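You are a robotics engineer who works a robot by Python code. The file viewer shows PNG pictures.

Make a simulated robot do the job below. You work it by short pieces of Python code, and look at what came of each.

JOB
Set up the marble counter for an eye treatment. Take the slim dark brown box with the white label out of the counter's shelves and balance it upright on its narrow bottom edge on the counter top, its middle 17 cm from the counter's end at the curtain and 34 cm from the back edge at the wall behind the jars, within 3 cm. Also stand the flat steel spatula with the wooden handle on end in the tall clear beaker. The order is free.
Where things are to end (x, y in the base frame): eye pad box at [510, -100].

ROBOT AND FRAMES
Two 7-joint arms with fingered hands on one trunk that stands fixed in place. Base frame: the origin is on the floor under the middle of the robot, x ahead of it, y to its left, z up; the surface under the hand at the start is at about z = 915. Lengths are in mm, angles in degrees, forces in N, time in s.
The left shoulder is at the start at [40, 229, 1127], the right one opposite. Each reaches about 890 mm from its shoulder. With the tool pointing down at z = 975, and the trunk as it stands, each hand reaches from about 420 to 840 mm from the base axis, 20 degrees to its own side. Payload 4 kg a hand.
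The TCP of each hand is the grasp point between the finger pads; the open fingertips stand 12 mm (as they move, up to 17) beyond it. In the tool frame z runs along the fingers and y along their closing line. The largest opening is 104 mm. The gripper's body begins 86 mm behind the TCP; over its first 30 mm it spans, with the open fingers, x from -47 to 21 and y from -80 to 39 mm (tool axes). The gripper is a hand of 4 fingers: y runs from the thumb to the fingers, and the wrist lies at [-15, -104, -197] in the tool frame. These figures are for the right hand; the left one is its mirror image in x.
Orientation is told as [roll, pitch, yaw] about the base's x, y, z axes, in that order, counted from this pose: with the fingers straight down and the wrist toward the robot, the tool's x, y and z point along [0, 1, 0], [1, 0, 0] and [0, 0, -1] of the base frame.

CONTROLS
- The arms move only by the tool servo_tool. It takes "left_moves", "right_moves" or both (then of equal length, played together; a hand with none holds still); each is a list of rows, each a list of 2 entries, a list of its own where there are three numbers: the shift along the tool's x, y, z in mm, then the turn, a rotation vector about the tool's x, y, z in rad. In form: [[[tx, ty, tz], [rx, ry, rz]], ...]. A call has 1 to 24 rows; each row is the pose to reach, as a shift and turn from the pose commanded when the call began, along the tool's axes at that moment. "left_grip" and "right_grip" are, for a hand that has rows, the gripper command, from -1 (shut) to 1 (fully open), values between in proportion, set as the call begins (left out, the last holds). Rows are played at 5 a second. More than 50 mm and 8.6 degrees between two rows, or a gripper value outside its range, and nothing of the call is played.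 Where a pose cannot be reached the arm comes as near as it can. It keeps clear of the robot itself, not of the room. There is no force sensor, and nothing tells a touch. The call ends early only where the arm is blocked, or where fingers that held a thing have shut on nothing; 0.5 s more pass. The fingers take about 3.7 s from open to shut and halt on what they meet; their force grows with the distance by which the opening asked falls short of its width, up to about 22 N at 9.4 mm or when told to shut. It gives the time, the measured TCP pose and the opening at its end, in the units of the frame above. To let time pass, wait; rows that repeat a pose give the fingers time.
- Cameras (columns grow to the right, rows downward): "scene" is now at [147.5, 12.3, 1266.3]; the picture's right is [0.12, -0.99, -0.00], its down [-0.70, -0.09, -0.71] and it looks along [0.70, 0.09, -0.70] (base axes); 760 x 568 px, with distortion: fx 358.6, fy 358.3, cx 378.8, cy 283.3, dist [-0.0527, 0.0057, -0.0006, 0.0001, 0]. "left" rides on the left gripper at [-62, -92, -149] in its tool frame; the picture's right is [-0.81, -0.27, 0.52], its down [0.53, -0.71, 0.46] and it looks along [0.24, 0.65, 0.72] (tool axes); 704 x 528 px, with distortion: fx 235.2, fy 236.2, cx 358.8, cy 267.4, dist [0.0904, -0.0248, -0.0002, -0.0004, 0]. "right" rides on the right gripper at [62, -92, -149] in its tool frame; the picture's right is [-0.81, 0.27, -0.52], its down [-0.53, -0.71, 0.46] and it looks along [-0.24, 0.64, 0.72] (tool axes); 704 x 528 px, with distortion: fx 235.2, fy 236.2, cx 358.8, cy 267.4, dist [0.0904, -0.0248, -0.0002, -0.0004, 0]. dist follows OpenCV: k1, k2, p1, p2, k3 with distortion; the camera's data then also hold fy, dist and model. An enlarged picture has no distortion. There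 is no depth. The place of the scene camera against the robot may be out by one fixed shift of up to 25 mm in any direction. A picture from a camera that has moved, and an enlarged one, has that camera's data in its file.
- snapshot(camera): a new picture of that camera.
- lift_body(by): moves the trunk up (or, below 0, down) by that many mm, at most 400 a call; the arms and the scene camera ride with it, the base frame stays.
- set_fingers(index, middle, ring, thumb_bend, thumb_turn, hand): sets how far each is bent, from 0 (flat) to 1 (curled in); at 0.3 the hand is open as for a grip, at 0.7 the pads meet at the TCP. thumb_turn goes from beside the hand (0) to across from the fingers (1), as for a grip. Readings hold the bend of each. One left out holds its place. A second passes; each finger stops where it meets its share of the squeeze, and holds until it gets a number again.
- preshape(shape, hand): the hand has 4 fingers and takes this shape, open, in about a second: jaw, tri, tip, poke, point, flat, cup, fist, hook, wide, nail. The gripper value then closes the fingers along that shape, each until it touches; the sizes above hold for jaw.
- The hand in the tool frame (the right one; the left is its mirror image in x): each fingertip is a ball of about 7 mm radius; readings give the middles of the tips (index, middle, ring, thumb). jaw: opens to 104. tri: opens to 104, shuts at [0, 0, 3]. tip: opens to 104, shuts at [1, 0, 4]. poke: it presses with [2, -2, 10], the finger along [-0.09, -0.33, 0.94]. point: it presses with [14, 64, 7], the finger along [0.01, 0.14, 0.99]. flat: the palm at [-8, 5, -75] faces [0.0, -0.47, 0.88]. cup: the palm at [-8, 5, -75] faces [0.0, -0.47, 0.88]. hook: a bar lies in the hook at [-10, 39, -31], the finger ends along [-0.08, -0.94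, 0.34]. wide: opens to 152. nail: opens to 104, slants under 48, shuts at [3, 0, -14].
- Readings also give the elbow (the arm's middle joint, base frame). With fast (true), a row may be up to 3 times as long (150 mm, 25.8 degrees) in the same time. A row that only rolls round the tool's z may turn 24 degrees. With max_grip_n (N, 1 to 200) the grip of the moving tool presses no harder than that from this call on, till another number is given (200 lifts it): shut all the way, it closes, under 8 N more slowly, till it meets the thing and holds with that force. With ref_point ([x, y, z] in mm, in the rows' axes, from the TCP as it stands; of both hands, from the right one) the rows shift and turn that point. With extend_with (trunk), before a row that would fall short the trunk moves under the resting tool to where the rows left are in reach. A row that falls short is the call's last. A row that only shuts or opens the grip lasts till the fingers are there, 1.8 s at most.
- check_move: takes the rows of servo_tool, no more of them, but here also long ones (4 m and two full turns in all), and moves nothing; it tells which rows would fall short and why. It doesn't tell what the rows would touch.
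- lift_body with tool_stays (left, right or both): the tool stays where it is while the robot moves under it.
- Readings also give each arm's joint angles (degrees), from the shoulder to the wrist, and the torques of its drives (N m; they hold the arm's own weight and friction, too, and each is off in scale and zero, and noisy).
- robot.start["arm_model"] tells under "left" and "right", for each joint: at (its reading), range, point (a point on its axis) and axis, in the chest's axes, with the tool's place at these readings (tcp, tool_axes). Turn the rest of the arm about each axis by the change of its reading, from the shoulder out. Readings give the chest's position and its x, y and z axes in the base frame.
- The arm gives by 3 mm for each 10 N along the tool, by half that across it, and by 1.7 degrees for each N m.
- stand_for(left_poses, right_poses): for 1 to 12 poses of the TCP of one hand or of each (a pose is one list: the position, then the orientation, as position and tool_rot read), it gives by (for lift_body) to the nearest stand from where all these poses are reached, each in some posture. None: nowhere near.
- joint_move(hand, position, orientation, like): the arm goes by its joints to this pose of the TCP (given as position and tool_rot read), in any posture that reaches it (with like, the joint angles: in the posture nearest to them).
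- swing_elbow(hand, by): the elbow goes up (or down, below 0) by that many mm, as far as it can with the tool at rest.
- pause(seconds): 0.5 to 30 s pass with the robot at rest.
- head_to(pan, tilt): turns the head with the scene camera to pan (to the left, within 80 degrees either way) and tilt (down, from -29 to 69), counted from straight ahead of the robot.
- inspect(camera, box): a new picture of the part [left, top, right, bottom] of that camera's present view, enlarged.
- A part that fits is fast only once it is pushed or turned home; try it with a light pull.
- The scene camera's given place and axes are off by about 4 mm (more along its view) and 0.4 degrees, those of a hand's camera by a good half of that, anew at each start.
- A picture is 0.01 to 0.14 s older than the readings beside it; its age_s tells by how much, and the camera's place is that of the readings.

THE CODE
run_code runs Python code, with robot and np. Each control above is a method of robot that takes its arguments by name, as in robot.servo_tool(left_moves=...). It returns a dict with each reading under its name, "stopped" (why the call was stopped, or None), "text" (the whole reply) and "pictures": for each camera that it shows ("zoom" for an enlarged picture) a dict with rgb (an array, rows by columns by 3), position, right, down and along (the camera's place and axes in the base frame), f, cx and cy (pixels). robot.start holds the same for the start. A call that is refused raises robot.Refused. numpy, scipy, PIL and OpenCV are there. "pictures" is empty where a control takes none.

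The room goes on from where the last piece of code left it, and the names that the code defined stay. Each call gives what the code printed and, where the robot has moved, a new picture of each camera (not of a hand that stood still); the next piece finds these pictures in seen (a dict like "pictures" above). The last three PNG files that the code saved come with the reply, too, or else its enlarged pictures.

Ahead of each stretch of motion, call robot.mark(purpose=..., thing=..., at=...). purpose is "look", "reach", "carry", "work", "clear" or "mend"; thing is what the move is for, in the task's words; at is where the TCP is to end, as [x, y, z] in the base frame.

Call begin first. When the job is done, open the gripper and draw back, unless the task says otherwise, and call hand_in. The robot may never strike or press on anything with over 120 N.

Request:
begin()

```text
The code runs in /workdir/runs/start0.
t: 0.0
left_position: [489.6, 311.7, 1294.0]
left_tool_rot: [0.1, 0.1, 0.1]
left_width: 103.5
left_shape: jaw
left_bend: [0.3, 0.3, 0.3, 0.3, 0.97]
left_fingertips: [[-6.5, 58.5, 3.2], [11.4, 59.7, 4.2], [28.2, 60.3, -0.6], [0.3, -59.0, 1.9]]
left_joint angles: [113.8, 49.6, -53.3, 92.0, 80.9, -116.1, 37.4]
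left_joint torques: [12.82, -3.83, 5.17, -0.19, -0.52, 0.73, 0.02]
left_elbow: [253.8, 475.6, 1241.7]
right_position: [645.1, -102.5, 1251.1]
right_tool_rot: [-0.1, 0.0, -0.1]
right_width: 103.8
right_shape: jaw
right_bend: [0.3, 0.3, 0.3, 0.3, 0.97]
right_fingertips: [[6.1, 58.6, 2.8], [-10.9, 58.7, 3.8], [-27.0, 59.2, -0.3], [0.0, -59.9, 1.8]]
right_joint angles: [114.7, 17.9, -70.8, 63.7, -108.1, 97.7, -137.5]
right_joint torques: [19.13, -2.71, 5.73, 1.14, -0.48, -0.34, 0.08]
right_elbow: [340.9, -303.3, 1278.0]
trunk travel left (down, up): [-333.0, 174.0]
chest position: [14.5, 0.3, 1125.6]
chest axes: [[0.9999, -0.0002, -0.0137], [0.0002, 1.0, 0.0], [0.0137, 0.0, 0.9999]]
head pan, tilt: [7.0, 44.0]
at 0 s; pictures: scene, right, left
```

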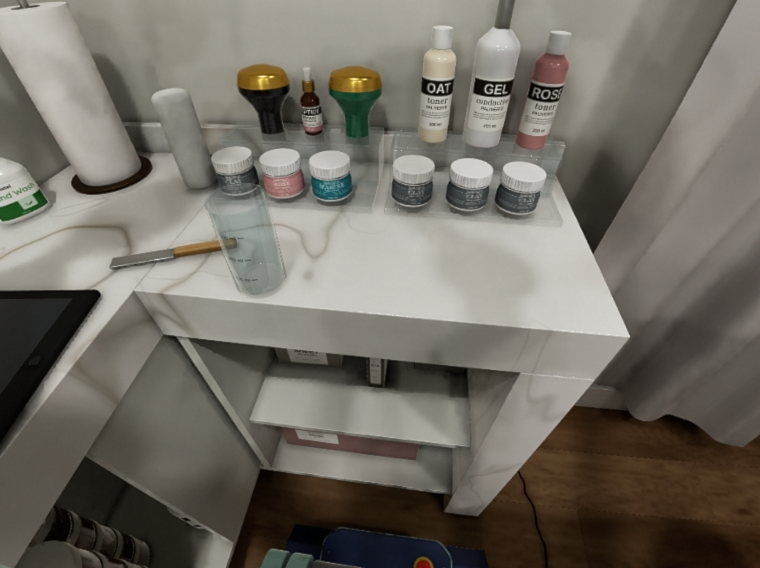

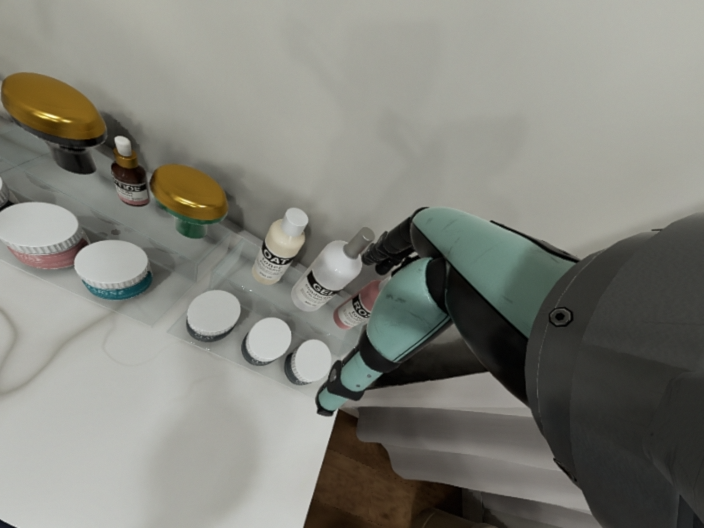

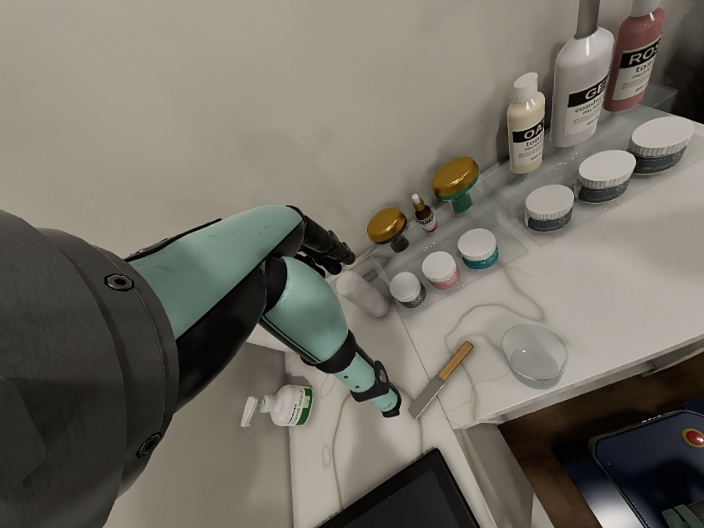

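```python
import json
print(robot.start.keys())
for k,v in robot.start['pictures'].items():
    print(k,{a:b for a,b in v.items() if a!='rgb'})
print(json.dumps(robot.start['arm_model'],default=str))
r=robot.inspect(camera='scene',box=[240,320,520,500])
print({a:b for a,b in r['pictures']['zoom'].items() if a!='rgb'})
r2=robot.inspect(camera='scene',box=[90,170,310,320])
r3=robot.inspect(camera='scene',box=[330,330,430,410])
```

```text
dict_keys(['stopped', 'text', 't', 'left_position', 'left_tool_rot', 'left_width', 'left_shape', 'left_bend', 'left_fingertips', 'left_joint angles', 'left_joint torques', 'left_elbow', 'right_position', 'right_tool_rot', 'right_width', 'right_shape', 'right_bend', 'right_fingertips', 'right_joint angles', 'right_joint torques', 'right_elbow', 'trunk travel left (down, up)', 'chest position', 'chest axes', 'head pan, tilt', 'pictures', 'arm_model'])
scene {'position': array([ 147.5,   12.3, 1266.3]), 'right': array([ 0.1225, -0.9925, -0.0017]), 'down': array([-0.6996, -0.0852, -0.7094]), 'along': array([ 0.7039,  0.088 , -0.7048]), 'f': 358.6, 'cx': 378.8, 'cy': 283.3, 'fy': 358.3, 'dist': array([-0.0527,  0.0057, -0.0006,  0.0001,  0.    ]), 'model': 'radial', 'age_s': 0.049}
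right {'position': array([ 553.8,  -39.8, 1401.2]), 'right': array([ 0.2742, -0.8096,  0.519 ]), 'down': array([-0.7148, -0.5326, -0.4532]), 'along': array([ 0.6433, -0.2468, -0.7247]), 'f': 235.2, 'cx': 358.8, 'cy': 267.4, 'fy': 236.2, 'dist': array([ 0.0904, -0.0248, -0.0002, -0.0004,  0.    ]), 'model': 'radial', 'age_s': 0.029}
left {'position': array([ 397.7,  249.4, 1443.8]), 'right': array([-0.275 , -0.8097, -0.5184]), 'down': array([-0.715 ,  0.5327, -0.4527]), 'along': array([ 0.6427,  0.2462, -0.7255]), 'f': 235.2, 'cx': 358.8, 'cy': 267.4, 'fy': 236.2, 'dist': array([ 0.0904, -0.0248, -0.0002, -0.0004,  0.    ]), 'model': 'radial', 'age_s': 0.023}
{"left": {"at": [113.82, 49.65, -53.28, 92.03, 80.91, -116.11, 37.4], "range": [[-66.0, 170.0], [-23.0, 147.0], [-147.0, 147.0], [2.0, 144.0], [-164.0, 164.0], [-115.0, 115.0], [-172.0, 172.0]], "point": [[24.6, 157.9, 0.7], [24.6, 228.9, 0.7], [85.4, 307.6, 28.6], [236.7, 475.6, 117.9], [283.7, 443.2, 206.5], [345.0, 326.1, 375.5], [379.2, 326.2, 332.4]], "axis": [[0.0, -1.0, 0.0], [-0.4164, 0.0, 0.9092], [-0.5887, -0.7621, -0.2696], [0.748, -0.3871, -0.539], [-0.2854, 0.5457, -0.7879], [-0.4735, -0.795, -0.3791], [-0.6227, -0.0023, 0.7825]], "slides": [false, false, false, false, false, false, false], "tcp": [454.6, 311.6, 181.0], "tool_axes": [[-0.0022, 1.0, 0.0012], [0.9996, 0.0022, 0.0264], [0.0264, 0.0012, -0.9997]]}, "right": {"at": [114.7, 17.88, -70.81, 63.72, -108.11, 97.73, -137.51], "range": [[-66.0, 170.0], [-23.0, 147.0], [-147.0, 147.0], [2.0, 144.0], [-164.0, 164.0], [-115.0, 115.0], [-172.0, 172.0]], "point": [[24.6, -157.9, 0.7], [24.6, -228.9, 0.7], [113.4, -260.7, 43.0], [324.2, -307.4, 154.6], [395.3, -260.2, 216.5], [500.1, -116.5, 336.5], [534.4, -116.7, 293.5]], "axis": [[0.0, -1.0, 0.0], [0.4303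, 0.0, -0.9027], [0.8591, -0.3071, 0.4095], [-0.4975, -0.3128, 0.8091], [0.4883, 0.6699, 0.5593], [-0.5269, 0.7372, -0.4231], [0.6237, -0.0028, -0.7816]], "slides": [false, false, false, false, false, false, false], "tcp": [610.0, -102.1, 142.2], "tool_axes": [[0.0015, 1.0, -0.0023], [0.9996, -0.0014, 0.0278], [0.0277, -0.0024, -0.9996]]}}
{'position': array([ 147.5,   12.3, 1266.3]), 'right': array([ 0.1225, -0.9925, -0.0017]), 'down': array([-0.6996, -0.0852, -0.7094]), 'along': array([ 0.7039,  0.088 , -0.7048]), 'f': 946.3, 'cx': 376.8, 'cy': -58.9, 'age_s': 0.049}
at 0 s; pictures: 002_zoom.png, 003_zoom.png, 004_zoom.png
```

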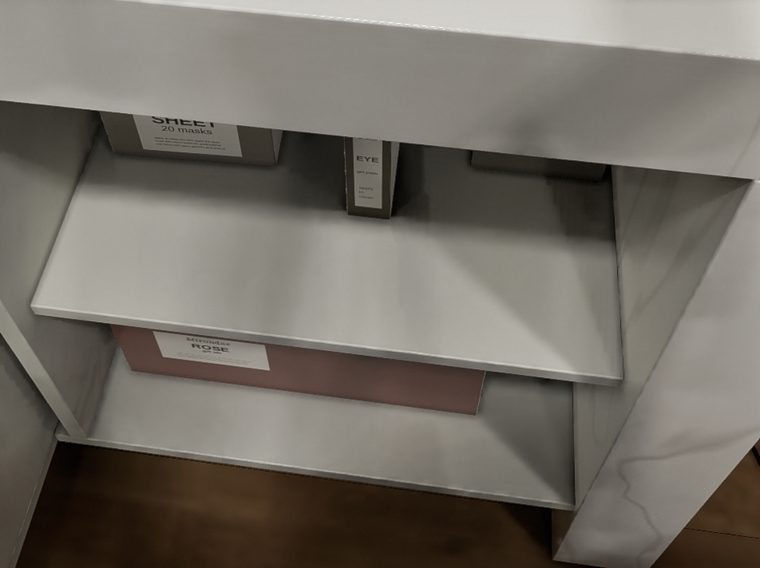

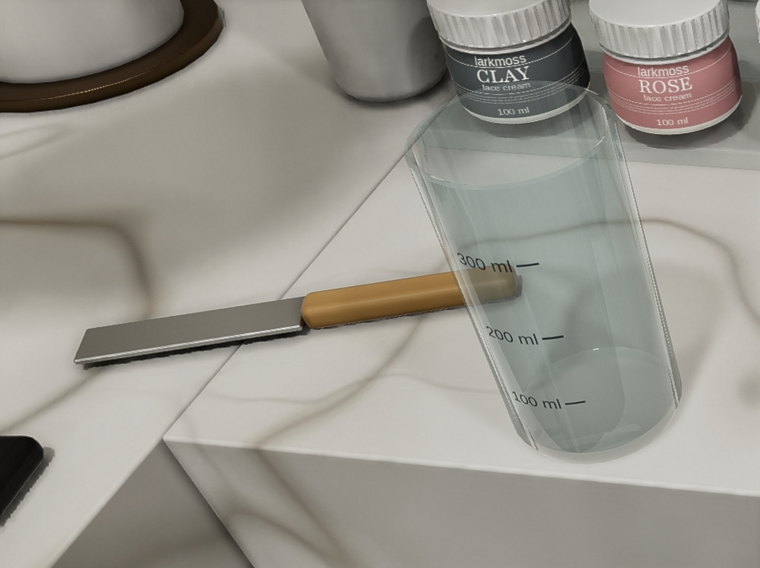

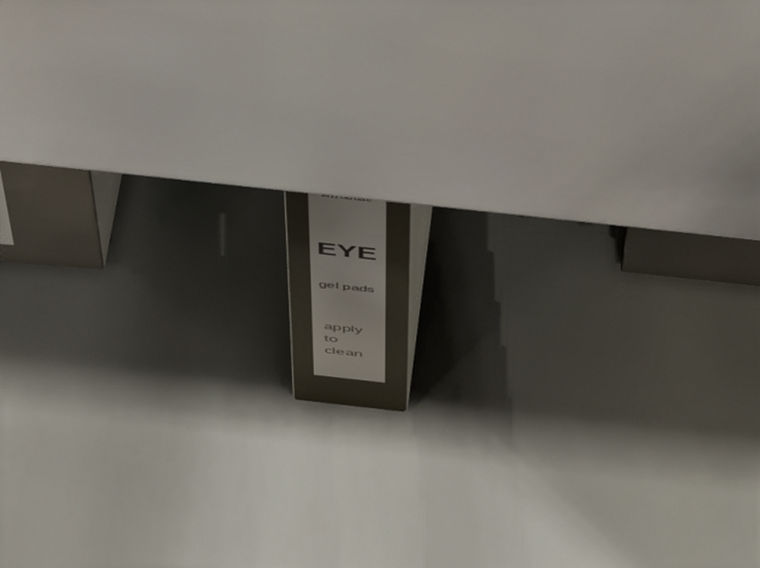

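```python
import cv2
from PIL import Image
from scipy.spatial.transform import Rotation as Rot, Slerp
np.set_printoptions(precision=1,suppress=True,linewidth=160)
def ray(c,u,v):
    fy=c.get('fy',c['f'])
    if 'dist' in c and c['dist'] is not None:
        K=np.array([[c['f'],0,c['cx']],[0,fy,c['cy']],[0,0,1.]])
        x,y=cv2.undistortPointsIter(np.array([[[u,v]]],float),K,np.array(c['dist'],float),None,None,(3,100,1e-9))[0,0]
    else:
        x,y=(u-c['cx'])/c['f'],(v-c['cy'])/fy
    d=x*np.array(c['right'])+y*np.array(c['down'])+np.array(c['along'])
    return np.array(c['position'],float),d/np.linalg.norm(d)
def onp(c,u,v,val,ax=2):
    o,d=ray(c,u,v); return o+d*(val-o[ax])/d[ax]
def tri(*obs):
    A=np.zeros((3,3));b=np.zeros(3);rs=[]
    for c,u,v in obs:
        o,d=ray(c,u,v);M=np.eye(3)-np.outer(d,d);A+=M;b+=M@o;rs.append((o,M))
    p=np.linalg.solve(A,b)
    return p,[round(float(np.linalg.norm(M@(p-o))),1) for o,M in rs]
def proj(c,P):
    P=np.atleast_2d(P).astype(float)-np.array(c['position'])
    Q=np.stack([P@c['right'],P@c['down'],P@c['along']],1)
    fy=c.get('fy',c['f'])
    K=np.array([[c['f'],0,c['cx']],[0,fy,c['cy']],[0,0,1.]])
    return cv2.projectPoints(Q,np.zeros(3),np.zeros(3),K,np.array(c.get('dist',np.zeros(5)),float))[0][:,0]
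S0=robot.start['pictures']
zs1=r['pictures']['zoom'];zs2=r2['pictures']['zoom'];zs3=r3['pictures']['zoom']
def zoom(cam,box): return robot.inspect(camera=cam,box=box)['pictures']['zoom']
zl1=zoom('left',[395,310,585,450])
zr1=zoom('right',[200,330,450,528])
for n,p in dict(innercorner=(134,291),frontright=(629,336),backright=(560,179),tablet=(101,292)).items():
    print(n,onp(S0['scene'],*p,915))
for n,p in dict(bladeA=(75,361),bladeB=(88,329),h0=(304,310),h1=(520,282),corner=(164,438),bk_front=(605,462)).items():
    print(n,onp(zs2,*p,915),onp(zs2,*p,922))
```

```text
innercorner [441.7 393.6 915. ]
frontright [ 443.7 -262.5  915. ]
backright [ 837.8 -269.2  915. ]
tablet [433.8 440.7 915. ]
bladeA [482.9 462.5 915. ] [476.2 453.5 922. ]
bladeB [503.8 471.1 915. ] [496.7 462.  922. ]
h0 [528.5 380.  915. ] [520.9 372.7 922. ]
h1 [560.6 288.4 915. ] [552.4 282.9 922. ]
corner [443.3 393.8 915. ] [437.4 386.2 922. ]
bk_front [452.4 206.9 915. ] [446.3 203.1 922. ]
at 0 s; pictures: 005_zoom.png, 006_zoom.png
```

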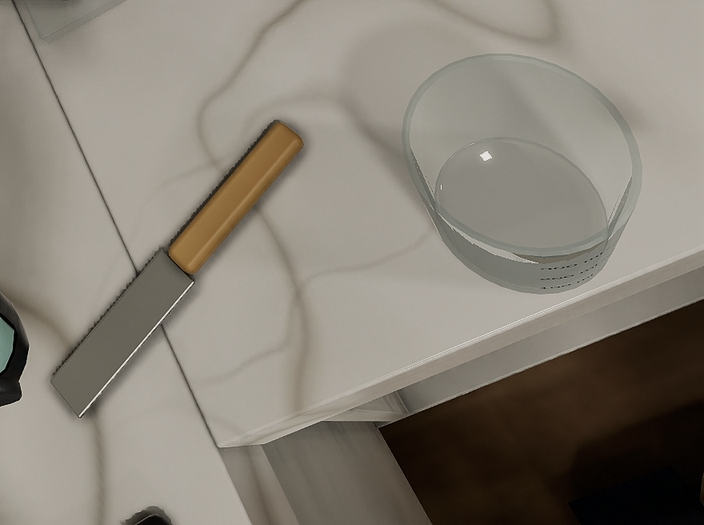

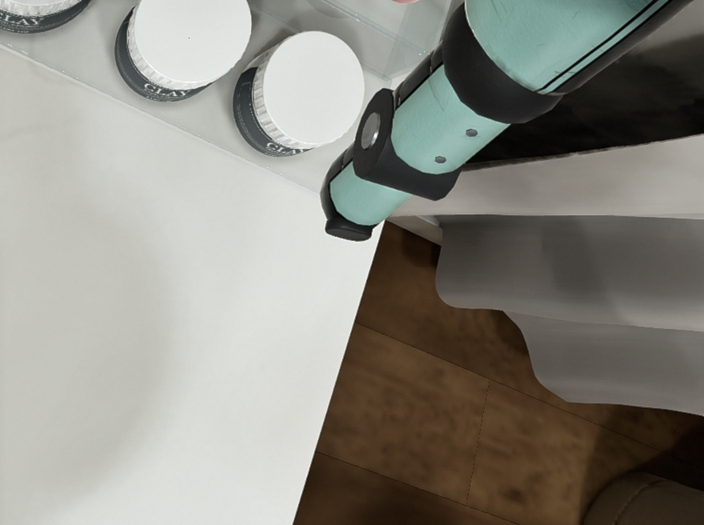

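```python
print('corner',tri((zs2,164,438),(zl1,219,447)), onp(zl1,219,447,915))
print('bladeA',tri((zs2,75,361),(zl1,79,417)), onp(zl1,79,417,922))
print('bladeB',tri((zs2,88,329),(zl1,51,381)), onp(zl1,51,381,922))
print('bladeC',tri((zs2,300,323),(zl1,193,281)), onp(zl1,193,281,922))
print('bladeD',tri((zs2,303,297),(zl1,163,250)), onp(zl1,163,250,922))
print('hend',tri((zs2,519,277),(zl1,290,132)), onp(zl1,290,132,925))
for p in [(384,222),(293,524)]: print('right end',onp(zr1,*p,915))
for p in [(260,443),(703,250)]: print('front',onp(zl1,*p,915))
# jars' lids
for a,b,c in [((232,155),(405,285),None),((280,157),(439,266),(37,224)),((329,160),(477,243),(111,262)),((413,165),(549,201),(213,312)),((471,168),(606,166),(268,338)),((524,172),(663,134),(313,360))]:
    obs=[(S0['scene'],*a),(S0['left'],*b)]
    print(tri(*obs), tri((S0['left'],*b),(S0['right'],*c)) if c else None,tri((S0['scene'],*a),(S0['right'],*c)) if c else None)
zl2=zoom('left',[490,315,580,395])
zs4=zoom('scene',[180,180,320,300])
zl3=zoom('left',[400,335,490,425])
```

```text
corner (array([424.9, 368.3, 937.7]), [1.1, 1.1]) [426.9 372.8 915. ]
bladeA (array([455.5, 423.4, 944.6]), [1.3, 1.3]) [459.1 430.3 922. ]
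bladeB (array([473.7, 430.1, 945.5]), [1.4, 1.4]) [478.3 437.6 922. ]
bladeC (array([487.3, 343.9, 946. ]), [1.1, 1.1]) [492.4 347.7 922. ]
bladeD (array([504.4, 351.2, 946. ]), [2.0, 2.0]) [511.  354.6 922. ]
hend (array([529.3, 267.4, 944.3]), [0.2, 0.2]) [534.2 268.3 925. ]
right end [ 648.7 -269.1  915. ]
right end [ 496.2 -269.3  915. ]
front [422.5 354.4 915. ]
front [426.4 152.9 915. ]
(array([ 665.4,  314.2, 1012.2]), [1.4, 1.4]) None None
(array([ 664.3,  234.5, 1012. ]), [0.3, 0.3]) (array([684.4, 234.9, 984.7]), [3.1, 3.1]) (array([683.1, 235.8, 999.5]), [7.3, 7.3])
(array([ 665.5,  154.5, 1011. ]), [0.7, 0.7]) (array([682.4, 149.3, 987.8]), [1.9, 1.9]) (array([ 680.9,  152.7, 1000.2]), [7.3, 7.3])
(array([ 667.1,   23.8, 1009. ]), [0.0, 0.0]) (array([681.8,  12.4, 986.6]), [0.8, 0.8]) (array([ 678.4,   17.5, 1002.3]), [6.7, 6.7])
(array([ 669.3,  -64.9, 1009.2]), [0.5, 0.5]) (array([681. , -77.6, 992.3]), [0.8, 0.8]) (array([ 678.6,  -71. , 1004.2]), [5.1, 5.1])
(array([ 667.2, -143.5, 1008.8]), [0.3, 0.3]) (array([ 683.6, -164.4,  984.4]), [1.6, 1.6]) (array([ 679.6, -152.7, 1003.6]), [5.2, 5.2])
at 0 s; pictures: 007_zoom.png, 008_zoom.png, 009_zoom.png
```

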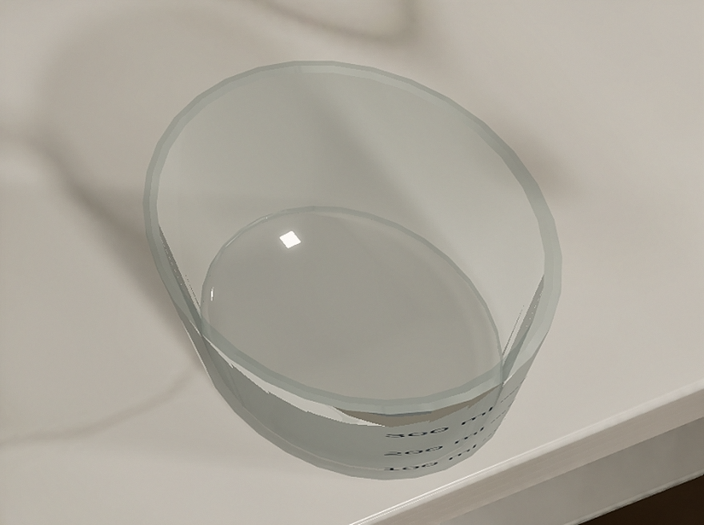

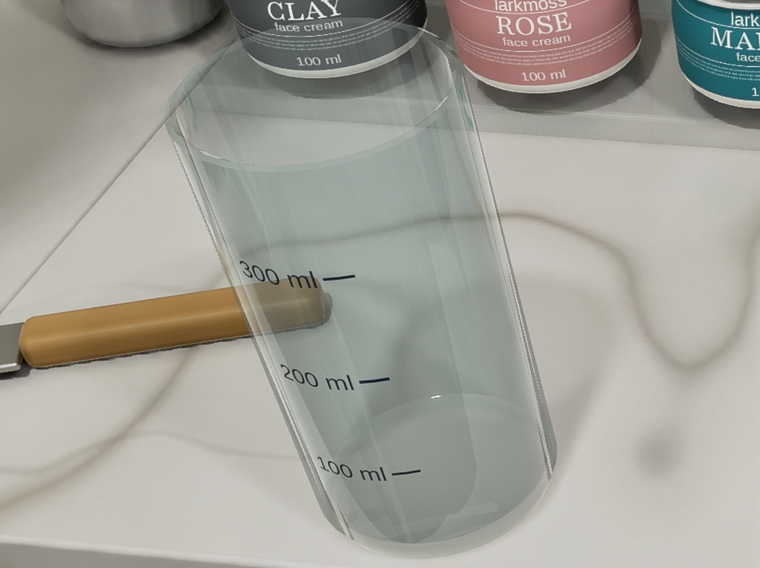

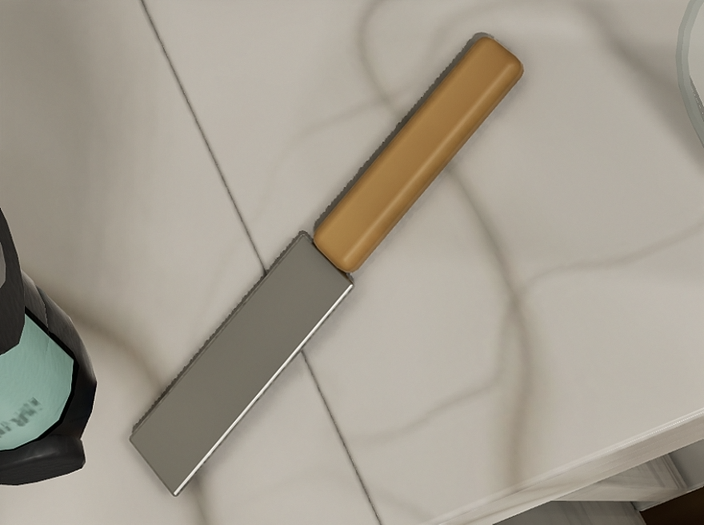

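```python
zsj=zoom('scene',[200,20,580,230]); zlj=zoom('left',[380,50,704,320]); zrj=zoom('right',[0,120,380,400])
```

```text
at 0 s; pictures: 010_zoom.png, 011_zoom.png, 012_zoom.png
```

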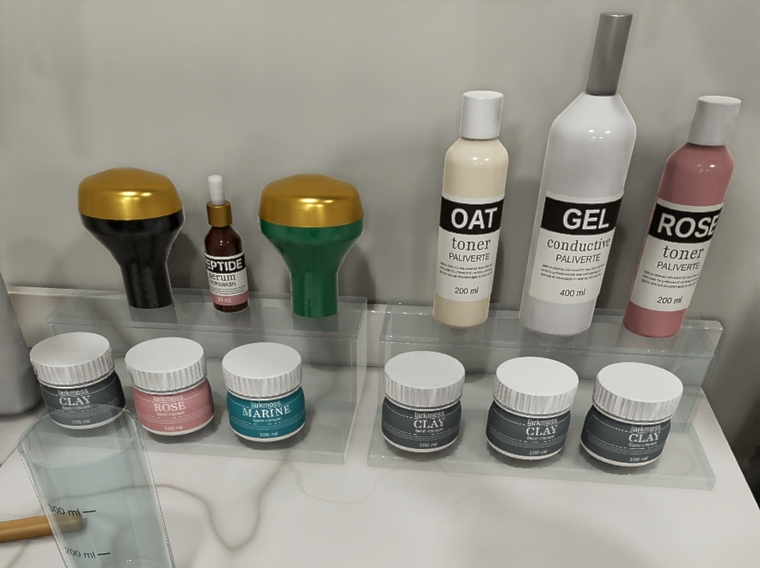

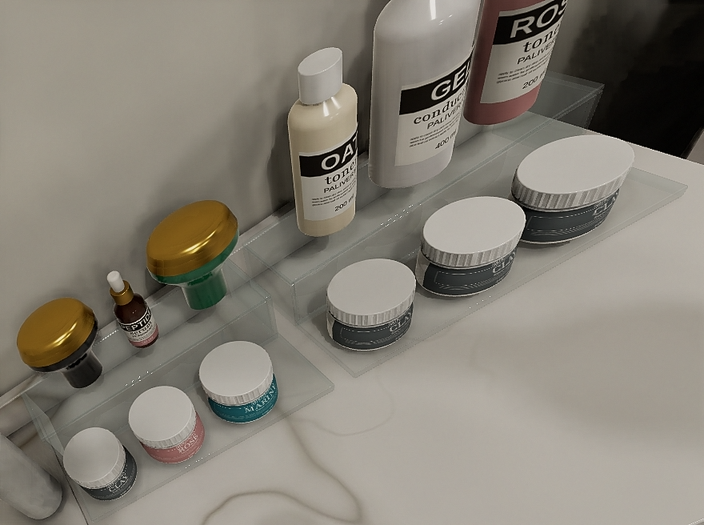

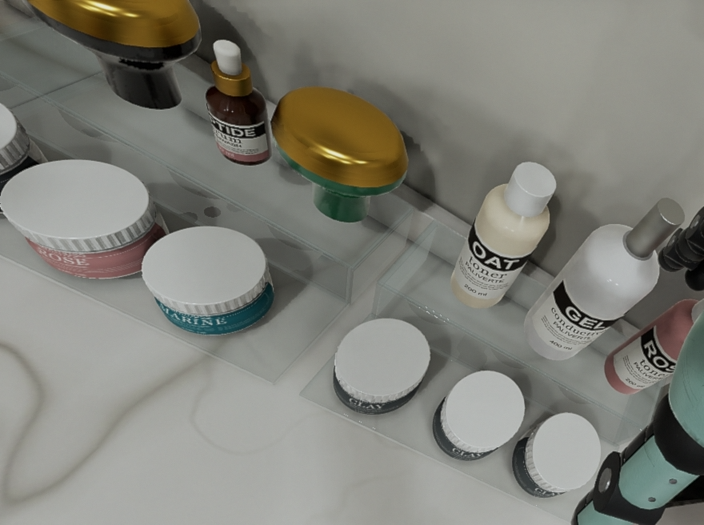

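```python
from scipy.optimize import least_squares
pts=[ # scene, left, right
 [(zsj,70,350),(zlj,94,455)],
 [(zsj,164,355),(zlj,161,413),(zrj,75,199)],
 [(zsj,262,360),(zlj,236,368),(zrj,205,265)],
 [(zsj,424,369),(zlj,371,286),(zrj,382,357)],
 [(zsj,537,375),(zlj,474,224),(zrj,483,411)],
 [(zsj,639,382),(zlj,575,165),(zrj,566,451)],
 [(zsj,483,94),(zlj,320,60),(zrj,535,179)],
 [(zsj,215,177),(zlj,113,274),(zrj,225,46)],
 [(zsj,616,15),(zrj,671,211)],
 [(zs2,164,438),(zl1,219,447)],
 [(zs2,75,361),(zl1,79,417)],
 [(zs2,88,329),(zl1,51,381)],
 [(zs2,300,323),(zl1,193,281)],
 [(zsj,714,483),(zlj,687,186)],
]
def which(c):
    p=np.array(c['position'])
    for k in S0:
        if np.linalg.norm(p-S0[k]['position'])<2: return k
def adj(c,sh,rv):
    c=dict(c);R=Rot.from_rotvec(rv).as_matrix()
    c['position']=np.array(c['position'])+sh
    for a in('right','down','along'): c[a]=R@np.array(c[a])
    return c
def res(x):
    P={'scene':(x[0:3],x[3:6]),'left':(x[6:9],x[9:12]),'right':(x[12:15],x[15:18])}
    out=list(x[0:3]/15)+list(x[3:6]/np.radians(.3))+list(x[6:9]/1.5)+list(x[9:12]/np.radians(.2))+list(x[12:15]/1.5)+list(x[15:18]/np.radians(.2))
    X=x[18:].reshape(-1,3)
    for ob,p in zip(pts,X):
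        for c,u,v in ob:
            out+=list((proj(adj(c,*P[which(c)]),p)[0]-[u,v])/1.2)
    out.append((X[9,2]-915)/2)
    return np.array(out)
x0=np.concatenate([np.zeros(18)]+[tri(*o)[0] for o in pts])
sol=least_squares(res,x0,x_scale='jac');x=sol.x
print(sol.cost);print(x[0:3],np.degrees(x[3:6]).round(2),x[6:9],np.degrees(x[9:12]),x[12:15],np.degrees(x[15:18]));print(x[18:].reshape(-1,3))
CAL={'scene':(x[0:3],x[3:6]),'left':(x[6:9],x[9:12]),'right':(x[12:15],x[15:18])}
# store in camera frame
CALC={}
for k in CAL:
    B=np.array([S0[k][a] for a in('right','down','along')])
    CALC[k]=(B@CAL[k][0],B@CAL[k][1])
def fix(c,k):
    B=np.array([c[a] for a in('right','down','along')]).T
    sh=CAL[k][0] if k=='scene' else B@CALC[k][0]
    return adj(c,sh,B@CALC[k][1])
sc=fix(S0['scene'],'scene')
for n,p in dict(innercorner=(134,291),frontright=(629,336),backright=(560,179),tablet=(101,292)).items():
    print(n,onp(sc,*p,915))
```

```text
4.41022478996993
[-7.2 -9.8 -6.7] [-0.1  0.2 -0.1] [ 0.6  0.1 -0.5] [ 0.1 -0.1 -0. ] [-0.6 -0.   0.7] [0.  0.  0.1]
[[ 680.   318.4  990.7]
 [ 683.2  235.3  989.4]
 [ 683.3  149.7  989.8]
 [ 682.8   12.3  990.3]
 [ 681.6  -79.5  991. ]
 [ 683.  -162.   989.1]
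 [ 780.   -15.2 1162.4]
 [ 780.3  200.  1101.5]
 [ 781.2 -100.6 1208.5]
 [ 428.5  373.8  914.8]
 [ 460.6  431.5  921.7]
 [ 479.7  438.6  922.5]
 [ 493.8  348.4  923.1]
 [ 646.5 -236.3  922.9]]
innercorner [426.9 373.3 915. ]
frontright [ 428.5 -267.9  915. ]
backright [ 811.8 -274.1  915. ]
tablet [419.2 419.3 915. ]
at 0 s; pictures: none, as the robot has not moved
```

```python
L2=fix(zl2,'left');S4=fix(zs4,'scene');L3=fix(zl3,'left');S1=fix(zs1,'scene');S3=fix(zs3,'scene');S2=fix(zs2,'scene')
rimL=[(144,205),(160,140),(200,95),(255,67),(315,61),(380,70),(440,95),(490,132),(540,192),(562,262),(548,325),(500,385),(440,408),(385,414),(300,397),(215,350),(165,285)]
rimS=[(166,120),(190,157),(260,172),(340,160),(420,127),(463,80),(440,40),(195,70)]
botL=[(245,420),(300,458),(385,479),(440,470),(480,447)]
botS=[(350,541),(420,558),(490,543),(545,495),(557,455)]
def f(p):
    cx,cy,zt,rt,rb=p;o=[]
    for c,ps,z,r_ in((L2,rimL,zt,rt),(S4,rimS,zt,rt),(L2,botL,915,rb),(S4,botS,915,rb)):
        for q in ps:
            w=onp(c,*q,z);o.append(np.hypot(w[0]-cx,w[1]-cy)-r_)
    return o
s=least_squares(f,[470,200,1050,35,33]);print(s.x,np.array(s.fun))
for n,p in dict(hA=(481,35),hB=(524,70),hC=(351,273),hD=(313,238),bA=(174,495),bB=(129,439),bC=(353,283),bD=(305,233)).items():
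    print(n,onp(L3,*p,923))
print('handle end top/bottom',onp(S4,170,298,520,0),onp(S4,170,347,510,0))
# front plane x=428
for n,p in dict(fasciaL=(164,334),fasciaR=(597,379),legIn=(520,373),legBotL=(446,512),legBotR=(478,516)).items():
    print(n,onp(sc,*p,428,0))
print('floor',onp(sc,446,512,0),onp(sc,478,516,0))
for n,p in dict(shelfL=(31,305),shelfR=(622,378),lowL=(56,433),lowR=(575,505),sideL=(87,436)).items():
    print(n,[onp(S1,*p,xx,0) for xx in (430,450,470)])
```

```text
[ 466.3  203.6 1046.2   33.9   32.7] [-0.3 -0.2 -0.1  0.4  0.2  0.3  0.1 -0.1  0.3  0.5  0.   0.4 -0.   0.  -0.1  0.3 -0.2 -0.2  0.9  0.5 -1.2 -0.8  0.7 -0.3 -1.   0.4  0.4  0.7  0.8  1.1 -0.7
 -1.7 -0.9 -0.8  0.8]
hA [543.8 272.5 923. ]
hB [528.3 266.7 923. ]
hC [496.5 347.2 923. ]
hD [510.5 353.4 923. ]
bA [460.5 431.1 923. ]
bB [479.9 439.  923. ]
bC [493.7 348.1 923. ]
bD [512.9 355.1 923. ]
handle end top/bottom [520.  308.5 930.7] [510.  307.9 919. ]
fasciaL [428.  374.2 816.9]
fasciaR [ 428.  -271.6  815.8]
legIn [ 428.  -164.6  813.2]
legBotL [ 428.  -172.4  -10.6]
legBotR [ 428.  -271.4  -13. ]
floor [ 425.6 -170.9    0. ] [ 425.1 -268.6    0. ]
shelfL [array([430. , 313.1, 527.1]), array([450. , 334.5, 476.5]), array([470., 356., 426.])]
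shelfR [array([ 430. , -147.4,  526.2]), array([ 450. , -157.8,  475.5]), array([ 470. , -168.2,  424.9])]
lowL [array([430. , 372.6, 205.7]), array([450. , 398.2, 132.9]), array([470. , 423.7,  60.2])]
lowR [array([ 430. , -160.6,  198.3]), array([ 450. , -171.9,  125.1]), array([ 470. , -183.2,   51.8])]
sideL [array([430. , 338.5, 209.6]), array([450. , 361.7, 137.1]), array([470. , 384.9,  64.6])]
at 0 s; pictures: none, as the robot has not moved
```

```python
for zz in (425,450,475):
    print(zz,[onp(S3,*p,zz) for p in ((295,399),(406,410),(104,267),(622,270))], onp(S1,603,181,zz), onp(S1,112,152,zz), onp(S1,611,166,zz),onp(S1,100,120,zz))
b=onp(S3,295,399,425);print(onp(S3,285,191,b[0],0),onp(S3,411,203,b[0],0))
R0=np.array([[0,1,0],[1,0,0],[0,0,-1.]]).T
def rpy2R(rpy): return Rot.from_euler('xyz',rpy,degrees=True).as_matrix()@R0
def R2rpy(R): return Rot.from_matrix(R@R0.T).as_euler('xyz',degrees=True)
zz1=zoom('scene',[140,300,620,568])
zz2=zoom('left',[480,360,704,528])
```

```text
425 [array([592.9,  85.6, 425. ]), array([593.4,  45. , 425. ]), array([638.6, 165.3, 425. ]), array([660.9, -29.9, 425. ])] [ 660. -161.  425.] [633.5 334.4 425. ] [ 678.2 -169.8  425. ] [669.6 359.2 425. ]
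450 [array([579.3,  83.1, 450. ]), array([579.8,  43.7, 450. ]), array([623.6, 160.4, 450. ]), array([645.3, -28.9, 450. ])] [ 644.4 -156.1  450. ] [618.7 324.5 450. ] [ 662.1 -164.6  450. ] [653.7 348.5 450. ]
475 [array([565.8,  80.6, 475. ]), array([566.3,  42.4, 475. ]), array([608.7, 155.6, 475. ]), array([629.7, -28. , 475. ])] [ 628.9 -151.2  475. ] [604.  314.5 475. ] [ 646.  -159.5  475. ] [637.9 337.8 475. ]
[592.9  85.9 560. ] [592.9  44.6 560.7]
at 0 s; pictures: 013_zoom.png, 014_zoom.png
```

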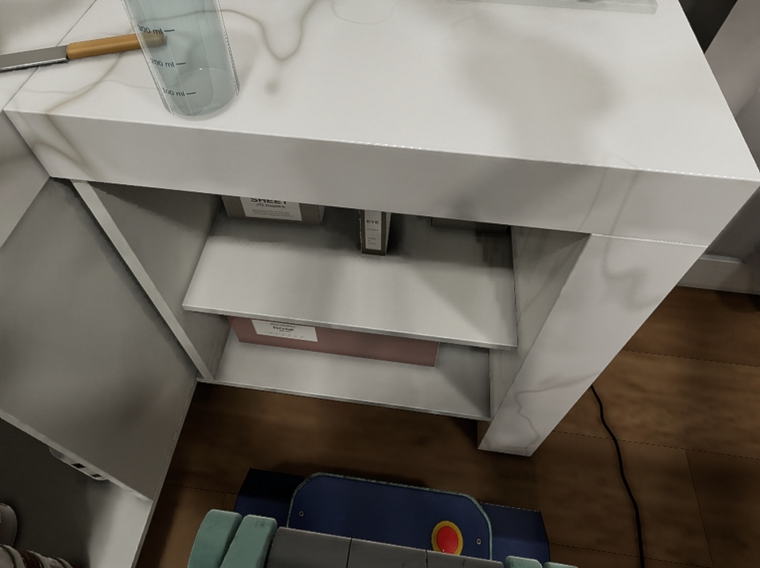

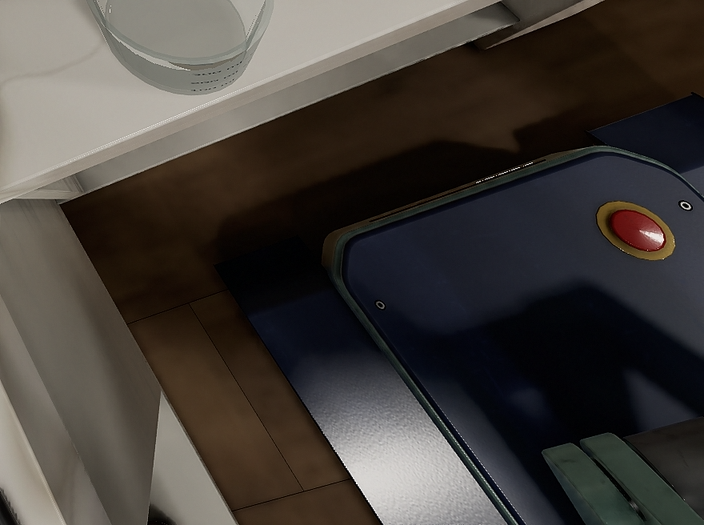

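```python
robot.mark(purpose='look',thing='room beside the marble counter',at=[489.6,311.7,1294.0])
a=robot.head_to(pan=58,tilt=25)
PL=robot.snapshot(camera='scene')['pictures']['scene'];Image.fromarray(PL['rgb']).save('lookL.png')
uv=proj(PL,[430,290,1400])[0];print(uv)
a=robot.head_to(pan=-45,tilt=40)
PR=robot.snapshot(camera='scene')['pictures']['scene']
print(a['text'])
```

```text
[601.9 -20.9]
t: 3.8
left_position: [490.3, 312.6, 1294.1]
left_tool_rot: [0.1, 0.1, 0.1]
left_width: 103.5
left_shape: jaw
left_bend: [0.3, 0.3, 0.3, 0.3, 0.97]
left_fingertips: [[-6.5, 58.5, 3.2], [11.4, 59.7, 4.2], [28.2, 60.3, -0.6], [0.3, -59.0, 1.9]]
left_joint angles: [113.7, 49.7, -53.3, 92.1, 80.9, -116.1, 37.4]
left_joint torques: [12.89, -3.8, 5.04, -0.23, -0.52, 0.73, 0.04]
left_elbow: [253.8, 475.6, 1241.7]
right_position: [643.5, -101.6, 1251.0]
right_tool_rot: [-0.2, 0.0, -0.1]
right_width: 103.8
right_shape: jaw
right_bend: [0.3, 0.3, 0.3, 0.3, 0.97]
right_fingertips: [[6.1, 58.6, 2.8], [-10.9, 58.7, 3.8], [-27.0, 59.2, -0.3], [0.0, -59.9, 1.8]]
right_joint angles: [114.7, 18.0, -70.8, 64.0, -108.1, 97.8, -137.4]
right_joint torques: [19.56, -2.8, 4.99, 1.04, -0.41, -0.28, 0.09]
right_elbow: [342.3, -306.1, 1278.3]
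trunk travel left (down, up): [-333.0, 174.0]
chest position: [14.5, 0.3, 1125.6]
chest axes: [[0.9999, -0.0002, -0.0137], [0.0002, 1.0, 0.0], [0.0137, 0.0, 0.9999]]
head pan, tilt: [-45.1, 40.0]
at 4 s; pictures: scene, lookL.png
```

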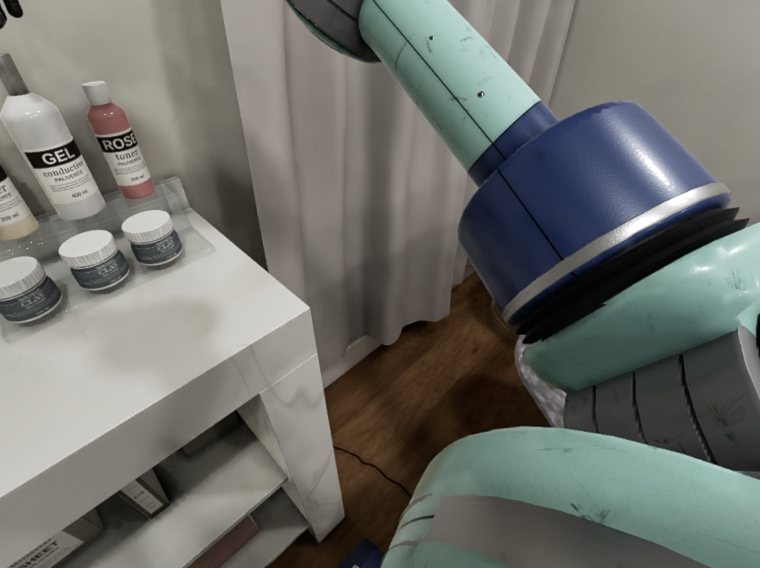

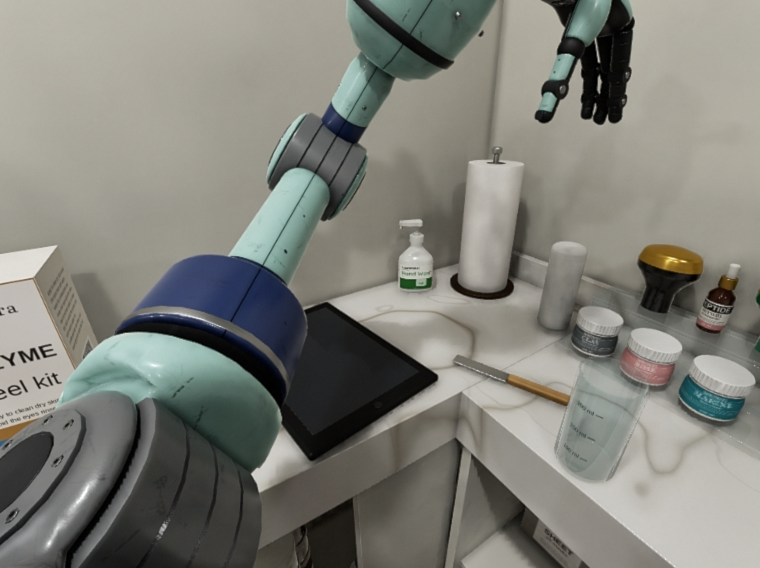

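```python
pl=fix(PL,'scene');pr=fix(PR,'scene')
print(pl['position'],pr['position'])
for n,p in dict(corner=(459,392),tabA=(438,376),tabB=(311,458),tabC=(326,302),wall=(380,287),bladeA=(453,362),beaker=(584,462),soap=(415,287),towel=(482,287),cyl=(555,322)).items(): print(n,onp(pl,*p,915))
for p in [(57,246),(30,279),(98,342),(0,254)]:
    print(p,[onp(pl,*p,yy,1) for yy in (500,600,700)])
print('R corner',onp(pr,309,307,915),'leg',onp(pr,345,517,0),onp(pr,322,541,0))
print('thing',[onp(pr,520,365,zz) for zz in (800,600,400,0)],[onp(pr,552,422,zz) for zz in (800,600,400,0)], onp(pr,497,325,0),onp(pr,497,325,450))
rr=fix(zr1,'right');print([onp(rr,590,505,zz) for zz in (700,500,300)],[onp(rr,670,467,zz) for zz in (700,500,300)])
print('curtain',onp(pr,385,343,30),onp(pr,445,318,30))
z5=zoom('scene',[60,400,300,568]); z6=zoom('scene',[440,270,640,440])
AM=robot.start['arm_model']
def fk(h,q):
    m=AM[h];T=np.eye(4);P=[];A=[]
    for i in range(7):
        p=np.array(m['point'][i]);a=np.array(m['axis'][i]);a=a/np.linalg.norm(a)
        P.append(T[:3,:3]@p+T[:3,3]);A.append(T[:3,:3]@a)
        R=Rot.from_rotvec(a*np.radians(q[i]-m['at'][i])).as_matrix()
        M=np.eye(4);M[:3,:3]=R;M[:3,3]=p-R@p;T=T@M
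    return T[:3,:3]@m['tcp']+T[:3,3],T[:3,:3]@np.array(m['tool_axes']).T,np.array(P),np.array(A)
print(fk('right',a['right_joint angles'])[0],fk('left',a['left_joint angles'])[0])
```

```text
[ 101.9   88.6 1296.6] [ 114.4  -84.3 1267.3]
corner [420.4 376.7 915. ]
tabA [417.8 422.1 915. ]
tabB [186.5 388.8 915. ]
tabC [371.4 748.1 915. ]
wall [512.5 746.1 915. ]
bladeA [462.3 435.7 915. ]
beaker [462.2 201.5 915. ]
soap [582.8 699.8 915. ]
towel [717.1 611.2 915. ]
cyl [721.1 417.5 915. ]
(57, 246) [array([   9.2,  500. , 1194.1]), array([ -13.3,  600. , 1169.2]), array([ -35.8,  700. , 1144.3])]
(30, 279) [array([ -19.9,  500. , 1168.1]), array([ -49.5,  600. , 1136.9]), array([ -79.1,  700. , 1105.6])]
(98, 342) [array([  10.5,  500. , 1087.6]), array([ -11.8,  600. , 1036.8]), array([-34., 700., 986.])]
(0, 254) [array([ -32.4,  500. , 1195.4]), array([ -65. ,  600. , 1170.8]), array([ -97.6,  700. , 1146.2])]
R corner [ 432.  -271.5  915. ] leg [ 426.2 -268.5    0. ] [ 425.7 -176.2    0. ]
thing [array([ 192.9, -491.5,  800. ]), array([ 226.4, -665.7,  600. ]), array([ 260., -840.,  400.]), array([  327.2, -1188.5,     0. ])] [array([ 111.5, -434.1,  800. ]), array([ 110.2, -583.8,  600. ]), array([ 109. , -733.5,  400. ]), array([  106.5, -1032.8,     0. ])] [  523.4 -1324.8     0. ] [ 378.2 -884.4  450. ]
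[array([ 544.9, -670.5,  700. ]), array([ 542.6, -850.2,  500. ]), array([  540.2, -1029.9,   300. ])] [array([ 596.4, -773.7,  700. ]), array([ 608.8, -982.8,  500. ]), array([  621.1, -1191.9,   300. ])]
curtain [ 810.3 -843.8   30. ] [  715.1 -1157.5    30. ]
[ 609.3 -102.3  142.2] [454.9 311.8 180. ]
at 4 s; pictures: 020_zoom.png, 021_zoom.png
```

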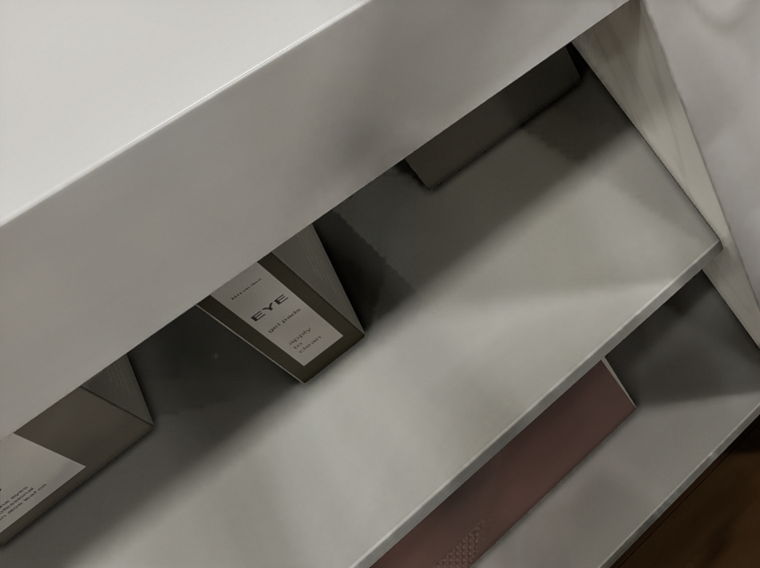

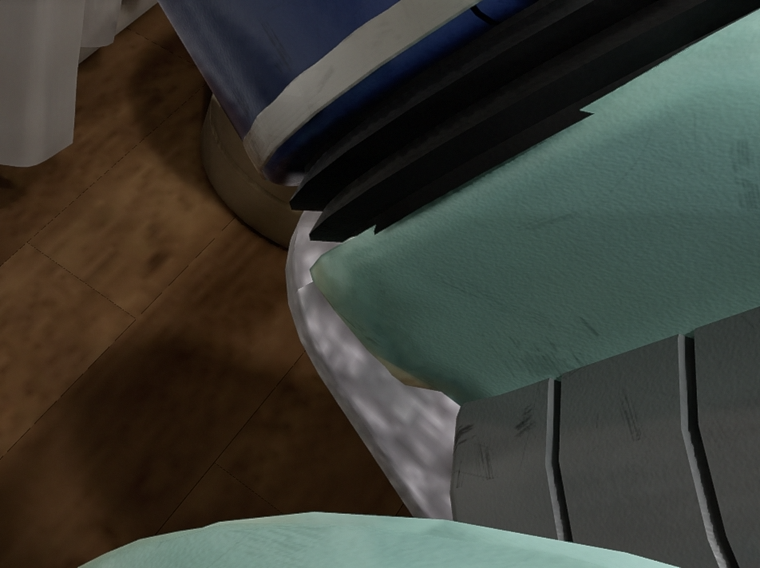

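```python
Z5=fix(z5,'scene')
print(tri((S3,295,399),(Z5,303,382)),tri((S3,406,410),(Z5,364,334)),tri((S3,104,267),(Z5,154,424)),tri((S3,622,270),(Z5,429,189)),tri((S1,622,378),(Z5,720,241)))
print(onp(Z5,196,303,593,0),onp(Z5,270,254,593,0),onp(Z5,313,224,425))
tcp=np.array(a['left_position']);Rl=rpy2R(a['left_tool_rot'])
print(proj(pl,[tcp+Rl@np.array(t) for t in a['left_fingertips']]))
print('elbow',proj(pl,a['left_elbow']),proj(pl,np.array(a['left_elbow'])+[17,0,-3]))
cands={}
def Rfrom(z,y):
    z=np.array(z,float);z/=np.linalg.norm(z);y=np.array(y,float);y-=z*(y@z);y/=np.linalg.norm(y);return np.array([np.cross(y,z),y,z]).T
for h in('right','left'):
  for ys in(1,-1):
    for pit in(0,20,40,60):
        R=Rfrom([np.cos(np.radians(pit)),0,-np.sin(np.radians(pit))],[0,ys,0])
        try:
            o=robot.stand_for(**{h+'_poses':[[630,65,550]+list(map(float,R2rpy(R)))]})
            print(h,ys,pit,R2rpy(R),o['text'][:200])
        except Exception as e: print(e)
```

```text
(array([580.9,  82.4, 451.9]), [2.3, 2.3]) (array([582.8,  43.2, 449. ]), [2.2, 2.2]) (array([630.7, 161.6, 442.3]), [2.1, 2.1]) (array([648.2, -29.5, 448.9]), [1.9, 1.9]) (array([ 468.2, -167. ,  432.2]), [1.0, 1.0])
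[593.   84.9 585.1] [593.   45.8 582.4] [702.8  45.3 425. ]
[[617.9 120.1]
 [602.3 120.5]
 [589.3 115.6]
 [548.8 118.3]]
elbow [[309.7 168.7]] [[324.  170.1]]
right 1 0 [-90.   0.  90.] by: -300.0
right 1 20 [-70.   0.  90.] by: -300.0
right 1 40 [-50.   0.  90.] by: -300.0
right 1 60 [-30.   0.  90.] by: -300.0
right -1 0 [ 90.   0. -90.] by: None
right -1 20 [ 70.   0. -90.] by: -300.0
right -1 40 [ 50.   0. -90.] by: -300.0
right -1 60 [ 30.   0. -90.] by: None
left 1 0 [-90.   0.  90.] by: None
left 1 20 [-70.   0.  90.] by: -300.0
left 1 40 [-50.   0.  90.] by: -300.0
left 1 60 [-30.   0.  90.] by: -300.0
left -1 0 [ 90.   0. -90.] by: -300.0
left -1 20 [ 70.   0. -90.] by: -200.0
left -1 40 [ 50.   0. -90.] by: -200.0
left -1 60 [ 30.   0. -90.] by: -300.0
at 4 s; pictures: scene
```

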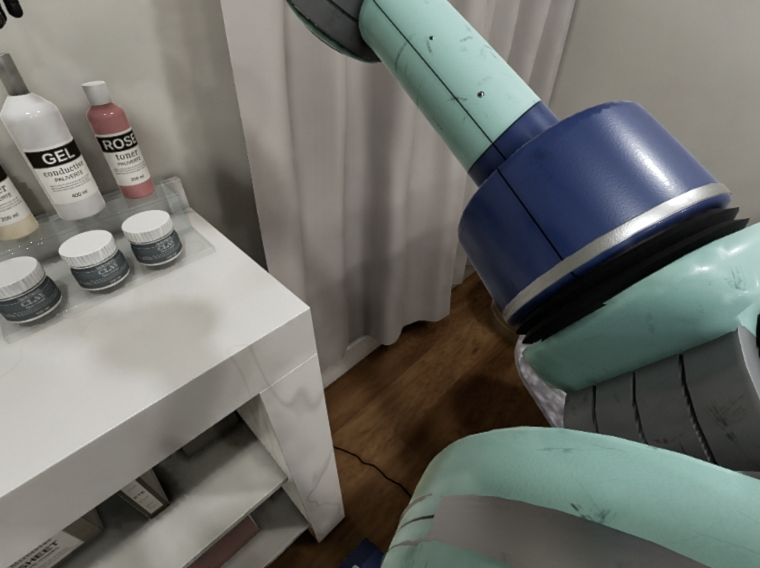

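```python
ST=dict(a)
def chestT(h,st=None,dz=0):
    st=st or ST
    p,R,_,_=fk(h,st[h+'_joint angles'])
    Rw=rpy2R(st[h+'_tool_rot']);C=Rw@np.linalg.inv(R)
    return C,np.array(st[h+'_position'])-C@p+[0,0,dz]
print(chestT('left'),chestT('right'))
def fkw(h,q,CT):
    C,t=CT;p,R,P,A=fk(h,q);return C@p+t,C@R,P@C.T+t,A@C.T
def ik(h,p,R,q0,CT,w=0.002,extra=None):
    lo,hi=np.array(AM[h]['range']).T
    def f(q):
        pp,RR,P,A=fkw(h,q,CT)
        o=np.concatenate([pp-p,200*Rot.from_matrix(RR@R.T).as_rotvec(),w*(q-q0)])
        return o if extra is None else np.concatenate([o,extra(q,P)])
    s=least_squares(f,np.clip(q0,lo+.1,hi-.1),bounds=(lo,hi),max_nfev=60)
    return s.x,np.linalg.norm(s.fun[:6])
def sols(h,p,R,CT,n=25,seed=0):
    rg=np.random.default_rng(seed);lo,hi=np.array(AM[h]['range']).T;out=[]
    for i in range(n):
        q,e=ik(h,np.array(p,float),R,rg.uniform(lo,hi),CT)
        if e<1: out.append(q)
    out.sort(key=lambda q:(q[5]>0,fkw(h,q,CT)[2][3][2]))
    for q in out: 
        P=fkw(h,q,CT)[2];print(q,'el',P[3],'wr',P[5])
    return out
hend=np.array([536.8,270.0]);btip=np.array([470.5,435.2]);u=(btip-hend)/np.linalg.norm(btip-hend);print(u,np.linalg.norm(btip-hend),np.degrees(np.arctan2(-u[0],u[1])))
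Rg=rpy2R([0,0,21.9]);G=np.array([*(hend+30*u),930])
CT=chestT('left')
print('grasp');_=sols('left',G,Rg,CT)
for yaw in(22,45):
    Rr=rpy2R([0,0,yaw])@Rot.from_rotvec([0,-np.radians(85),0]).as_matrix();print(yaw,Rr.round(2).tolist())
    _=sols('left',[466,204,1075],Rr,CT,n=15)
```

```text
(array([[ 1.,  0.,  0.],
       [-0.,  1.,  0.],
       [-0., -0.,  1.]]), array([  30.6,    1.1, 1126.3])) (array([[ 1.,  0.,  0.],
       [-0.,  1.,  0.],
       [-0., -0.,  1.]]), array([  30.5,    1. , 1126.1]))
[-0.4  0.9] 178.00766837414614 21.86715675299177
grasp
[  36.3   35.   -16.2  122.8   23.6 -115.    45.4] el [246.2 420.6 909.9] wr [ 423.2  272.8 1127.3]
[  36.3   35.   -16.2  122.8   23.6 -115.    45.4] el [246.2 420.6 909.9] wr [ 423.2  272.8 1127.3]
[  50.1   53.8  -39.7  122.8   40.9 -102.7   65.7] el [ 237.1  496.4 1001.5] wr [ 423.2  272.8 1127.3]
[  51.8   55.   -42.1  122.8   41.9 -101.6   67. ] el [ 236.7  500.2 1009.3] wr [ 423.2  272.8 1127.3]
[ 62.8  60.1 -56.3 122.8  46.7 -95.7  73. ] el [ 234.8  515.7 1050.4] wr [ 423.2  272.7 1127.3]
[ 130.5   54.6 -138.7  122.8   60.9  -64.5   95.6] el [ 236.2  499.  1246.8] wr [ 423.2  272.7 1127.3]
[-33.9 147.   14.5 122.8  63.8 -41.2 110.8] el [ 246.2  411.1 1350.7] wr [ 423.2  272.7 1127.3]
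[  67.7   61.5  -62.4  122.8 -131.8   93.5 -104.9] el [ 234.2  519.7 1065.6] wr [ 423.1  272.7 1127.2]
[  88.2   64.1  -86.8  122.8 -127.1   85.4  -98.3] el [ 233.3  526.5 1120. ] wr [ 423.1  272.8 1127.2]
[ 113.8   61.6 -117.4  122.8 -122.4   74.9  -90.9] el [ 233.9  519.9 1187. ] wr [ 423.1  272.8 1127.2]
[ 127.6   56.3 -134.9  122.8 -119.7   66.7  -85.7] el [ 235.5  504.5 1234.7] wr [ 423.1  272.8 1127.2]
[ -39.9  134.6   26.8  122.8 -117.    54.   -77.8] el [ 239.9  465.6 1299.6] wr [ 423.1  272.8 1127.2]
22 [[-0.03, 0.93, 0.37], [0.08, 0.37, -0.92], [-1.0, 0.0, -0.09]]
[ 18.8  -3.5  30.6 142.4  55.7 -91.3  60.7] el [187.  224.  806.6] wr [ 295.1  348.4 1077.3]
[  5.9  24.4  18.6 142.4  59.4 -63.4  78.6] el [112.3 381.  820.5] wr [ 295.1  348.3 1077.3]
[-24.1  85.   15.6 142.4  -4.1 -20.1 172. ] el [  73.   573.8 1093.9] wr [ 295.   348.2 1077.4]
[ 137.1   -7.5  147.   142.4  -49.5 -106.3  -74.8] el [ 311.   201.1 1357.4] wr [ 295.   348.2 1077.2]
[   2.9   32.9   15.9  142.4 -121.4   55.2  -95.6] el [ 95.6 423.8 842.8] wr [ 295.   348.2 1077.3]
[  34.3  -23.    45.6  142.4 -134.   111.9 -136.2] el [252.9 115.2 866.7] wr [ 295.   348.2 1077.3]
[  -0.4   43.    13.2  142.4 -123.8   45.7  -87.8] el [ 80.1 470.  878.7] wr [ 295.   348.2 1077.2]
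[  -7.9   65.6    8.7  142.4 -141.1   27.   -59.7] el [ 64.7 545.5 985.2] wr [ 295.   348.3 1077.2]
[ -13.6   77.4    8.6  142.4 -164.    20.9  -31.5] el [  67.4  567.1 1050.4] wr [ 295.   348.3 1077.2]
[  94.9   91.3 -105.6  142.4  164.    20.9    5.8] el [  77.7  575.  1119.7] wr [ 295.1  348.3 1077.2]
[137.1  -7.6 147.  142.4 130.5 106.3 105.2] el [ 310.9  200.9 1357.5] wr [ 295.1  348.3 1077.4]
[137.1  -7.6 147.  142.4 130.5 106.3 105.2] el [ 310.9  200.9 1357.5] wr [ 295.1  348.3 1077.4]
45 [[-0.06, 0.71, 0.7], [0.06, 0.71, -0.7], [-1.0, 0.0, -0.09]]
at 4 s; pictures: none, as the robot has not moved
```

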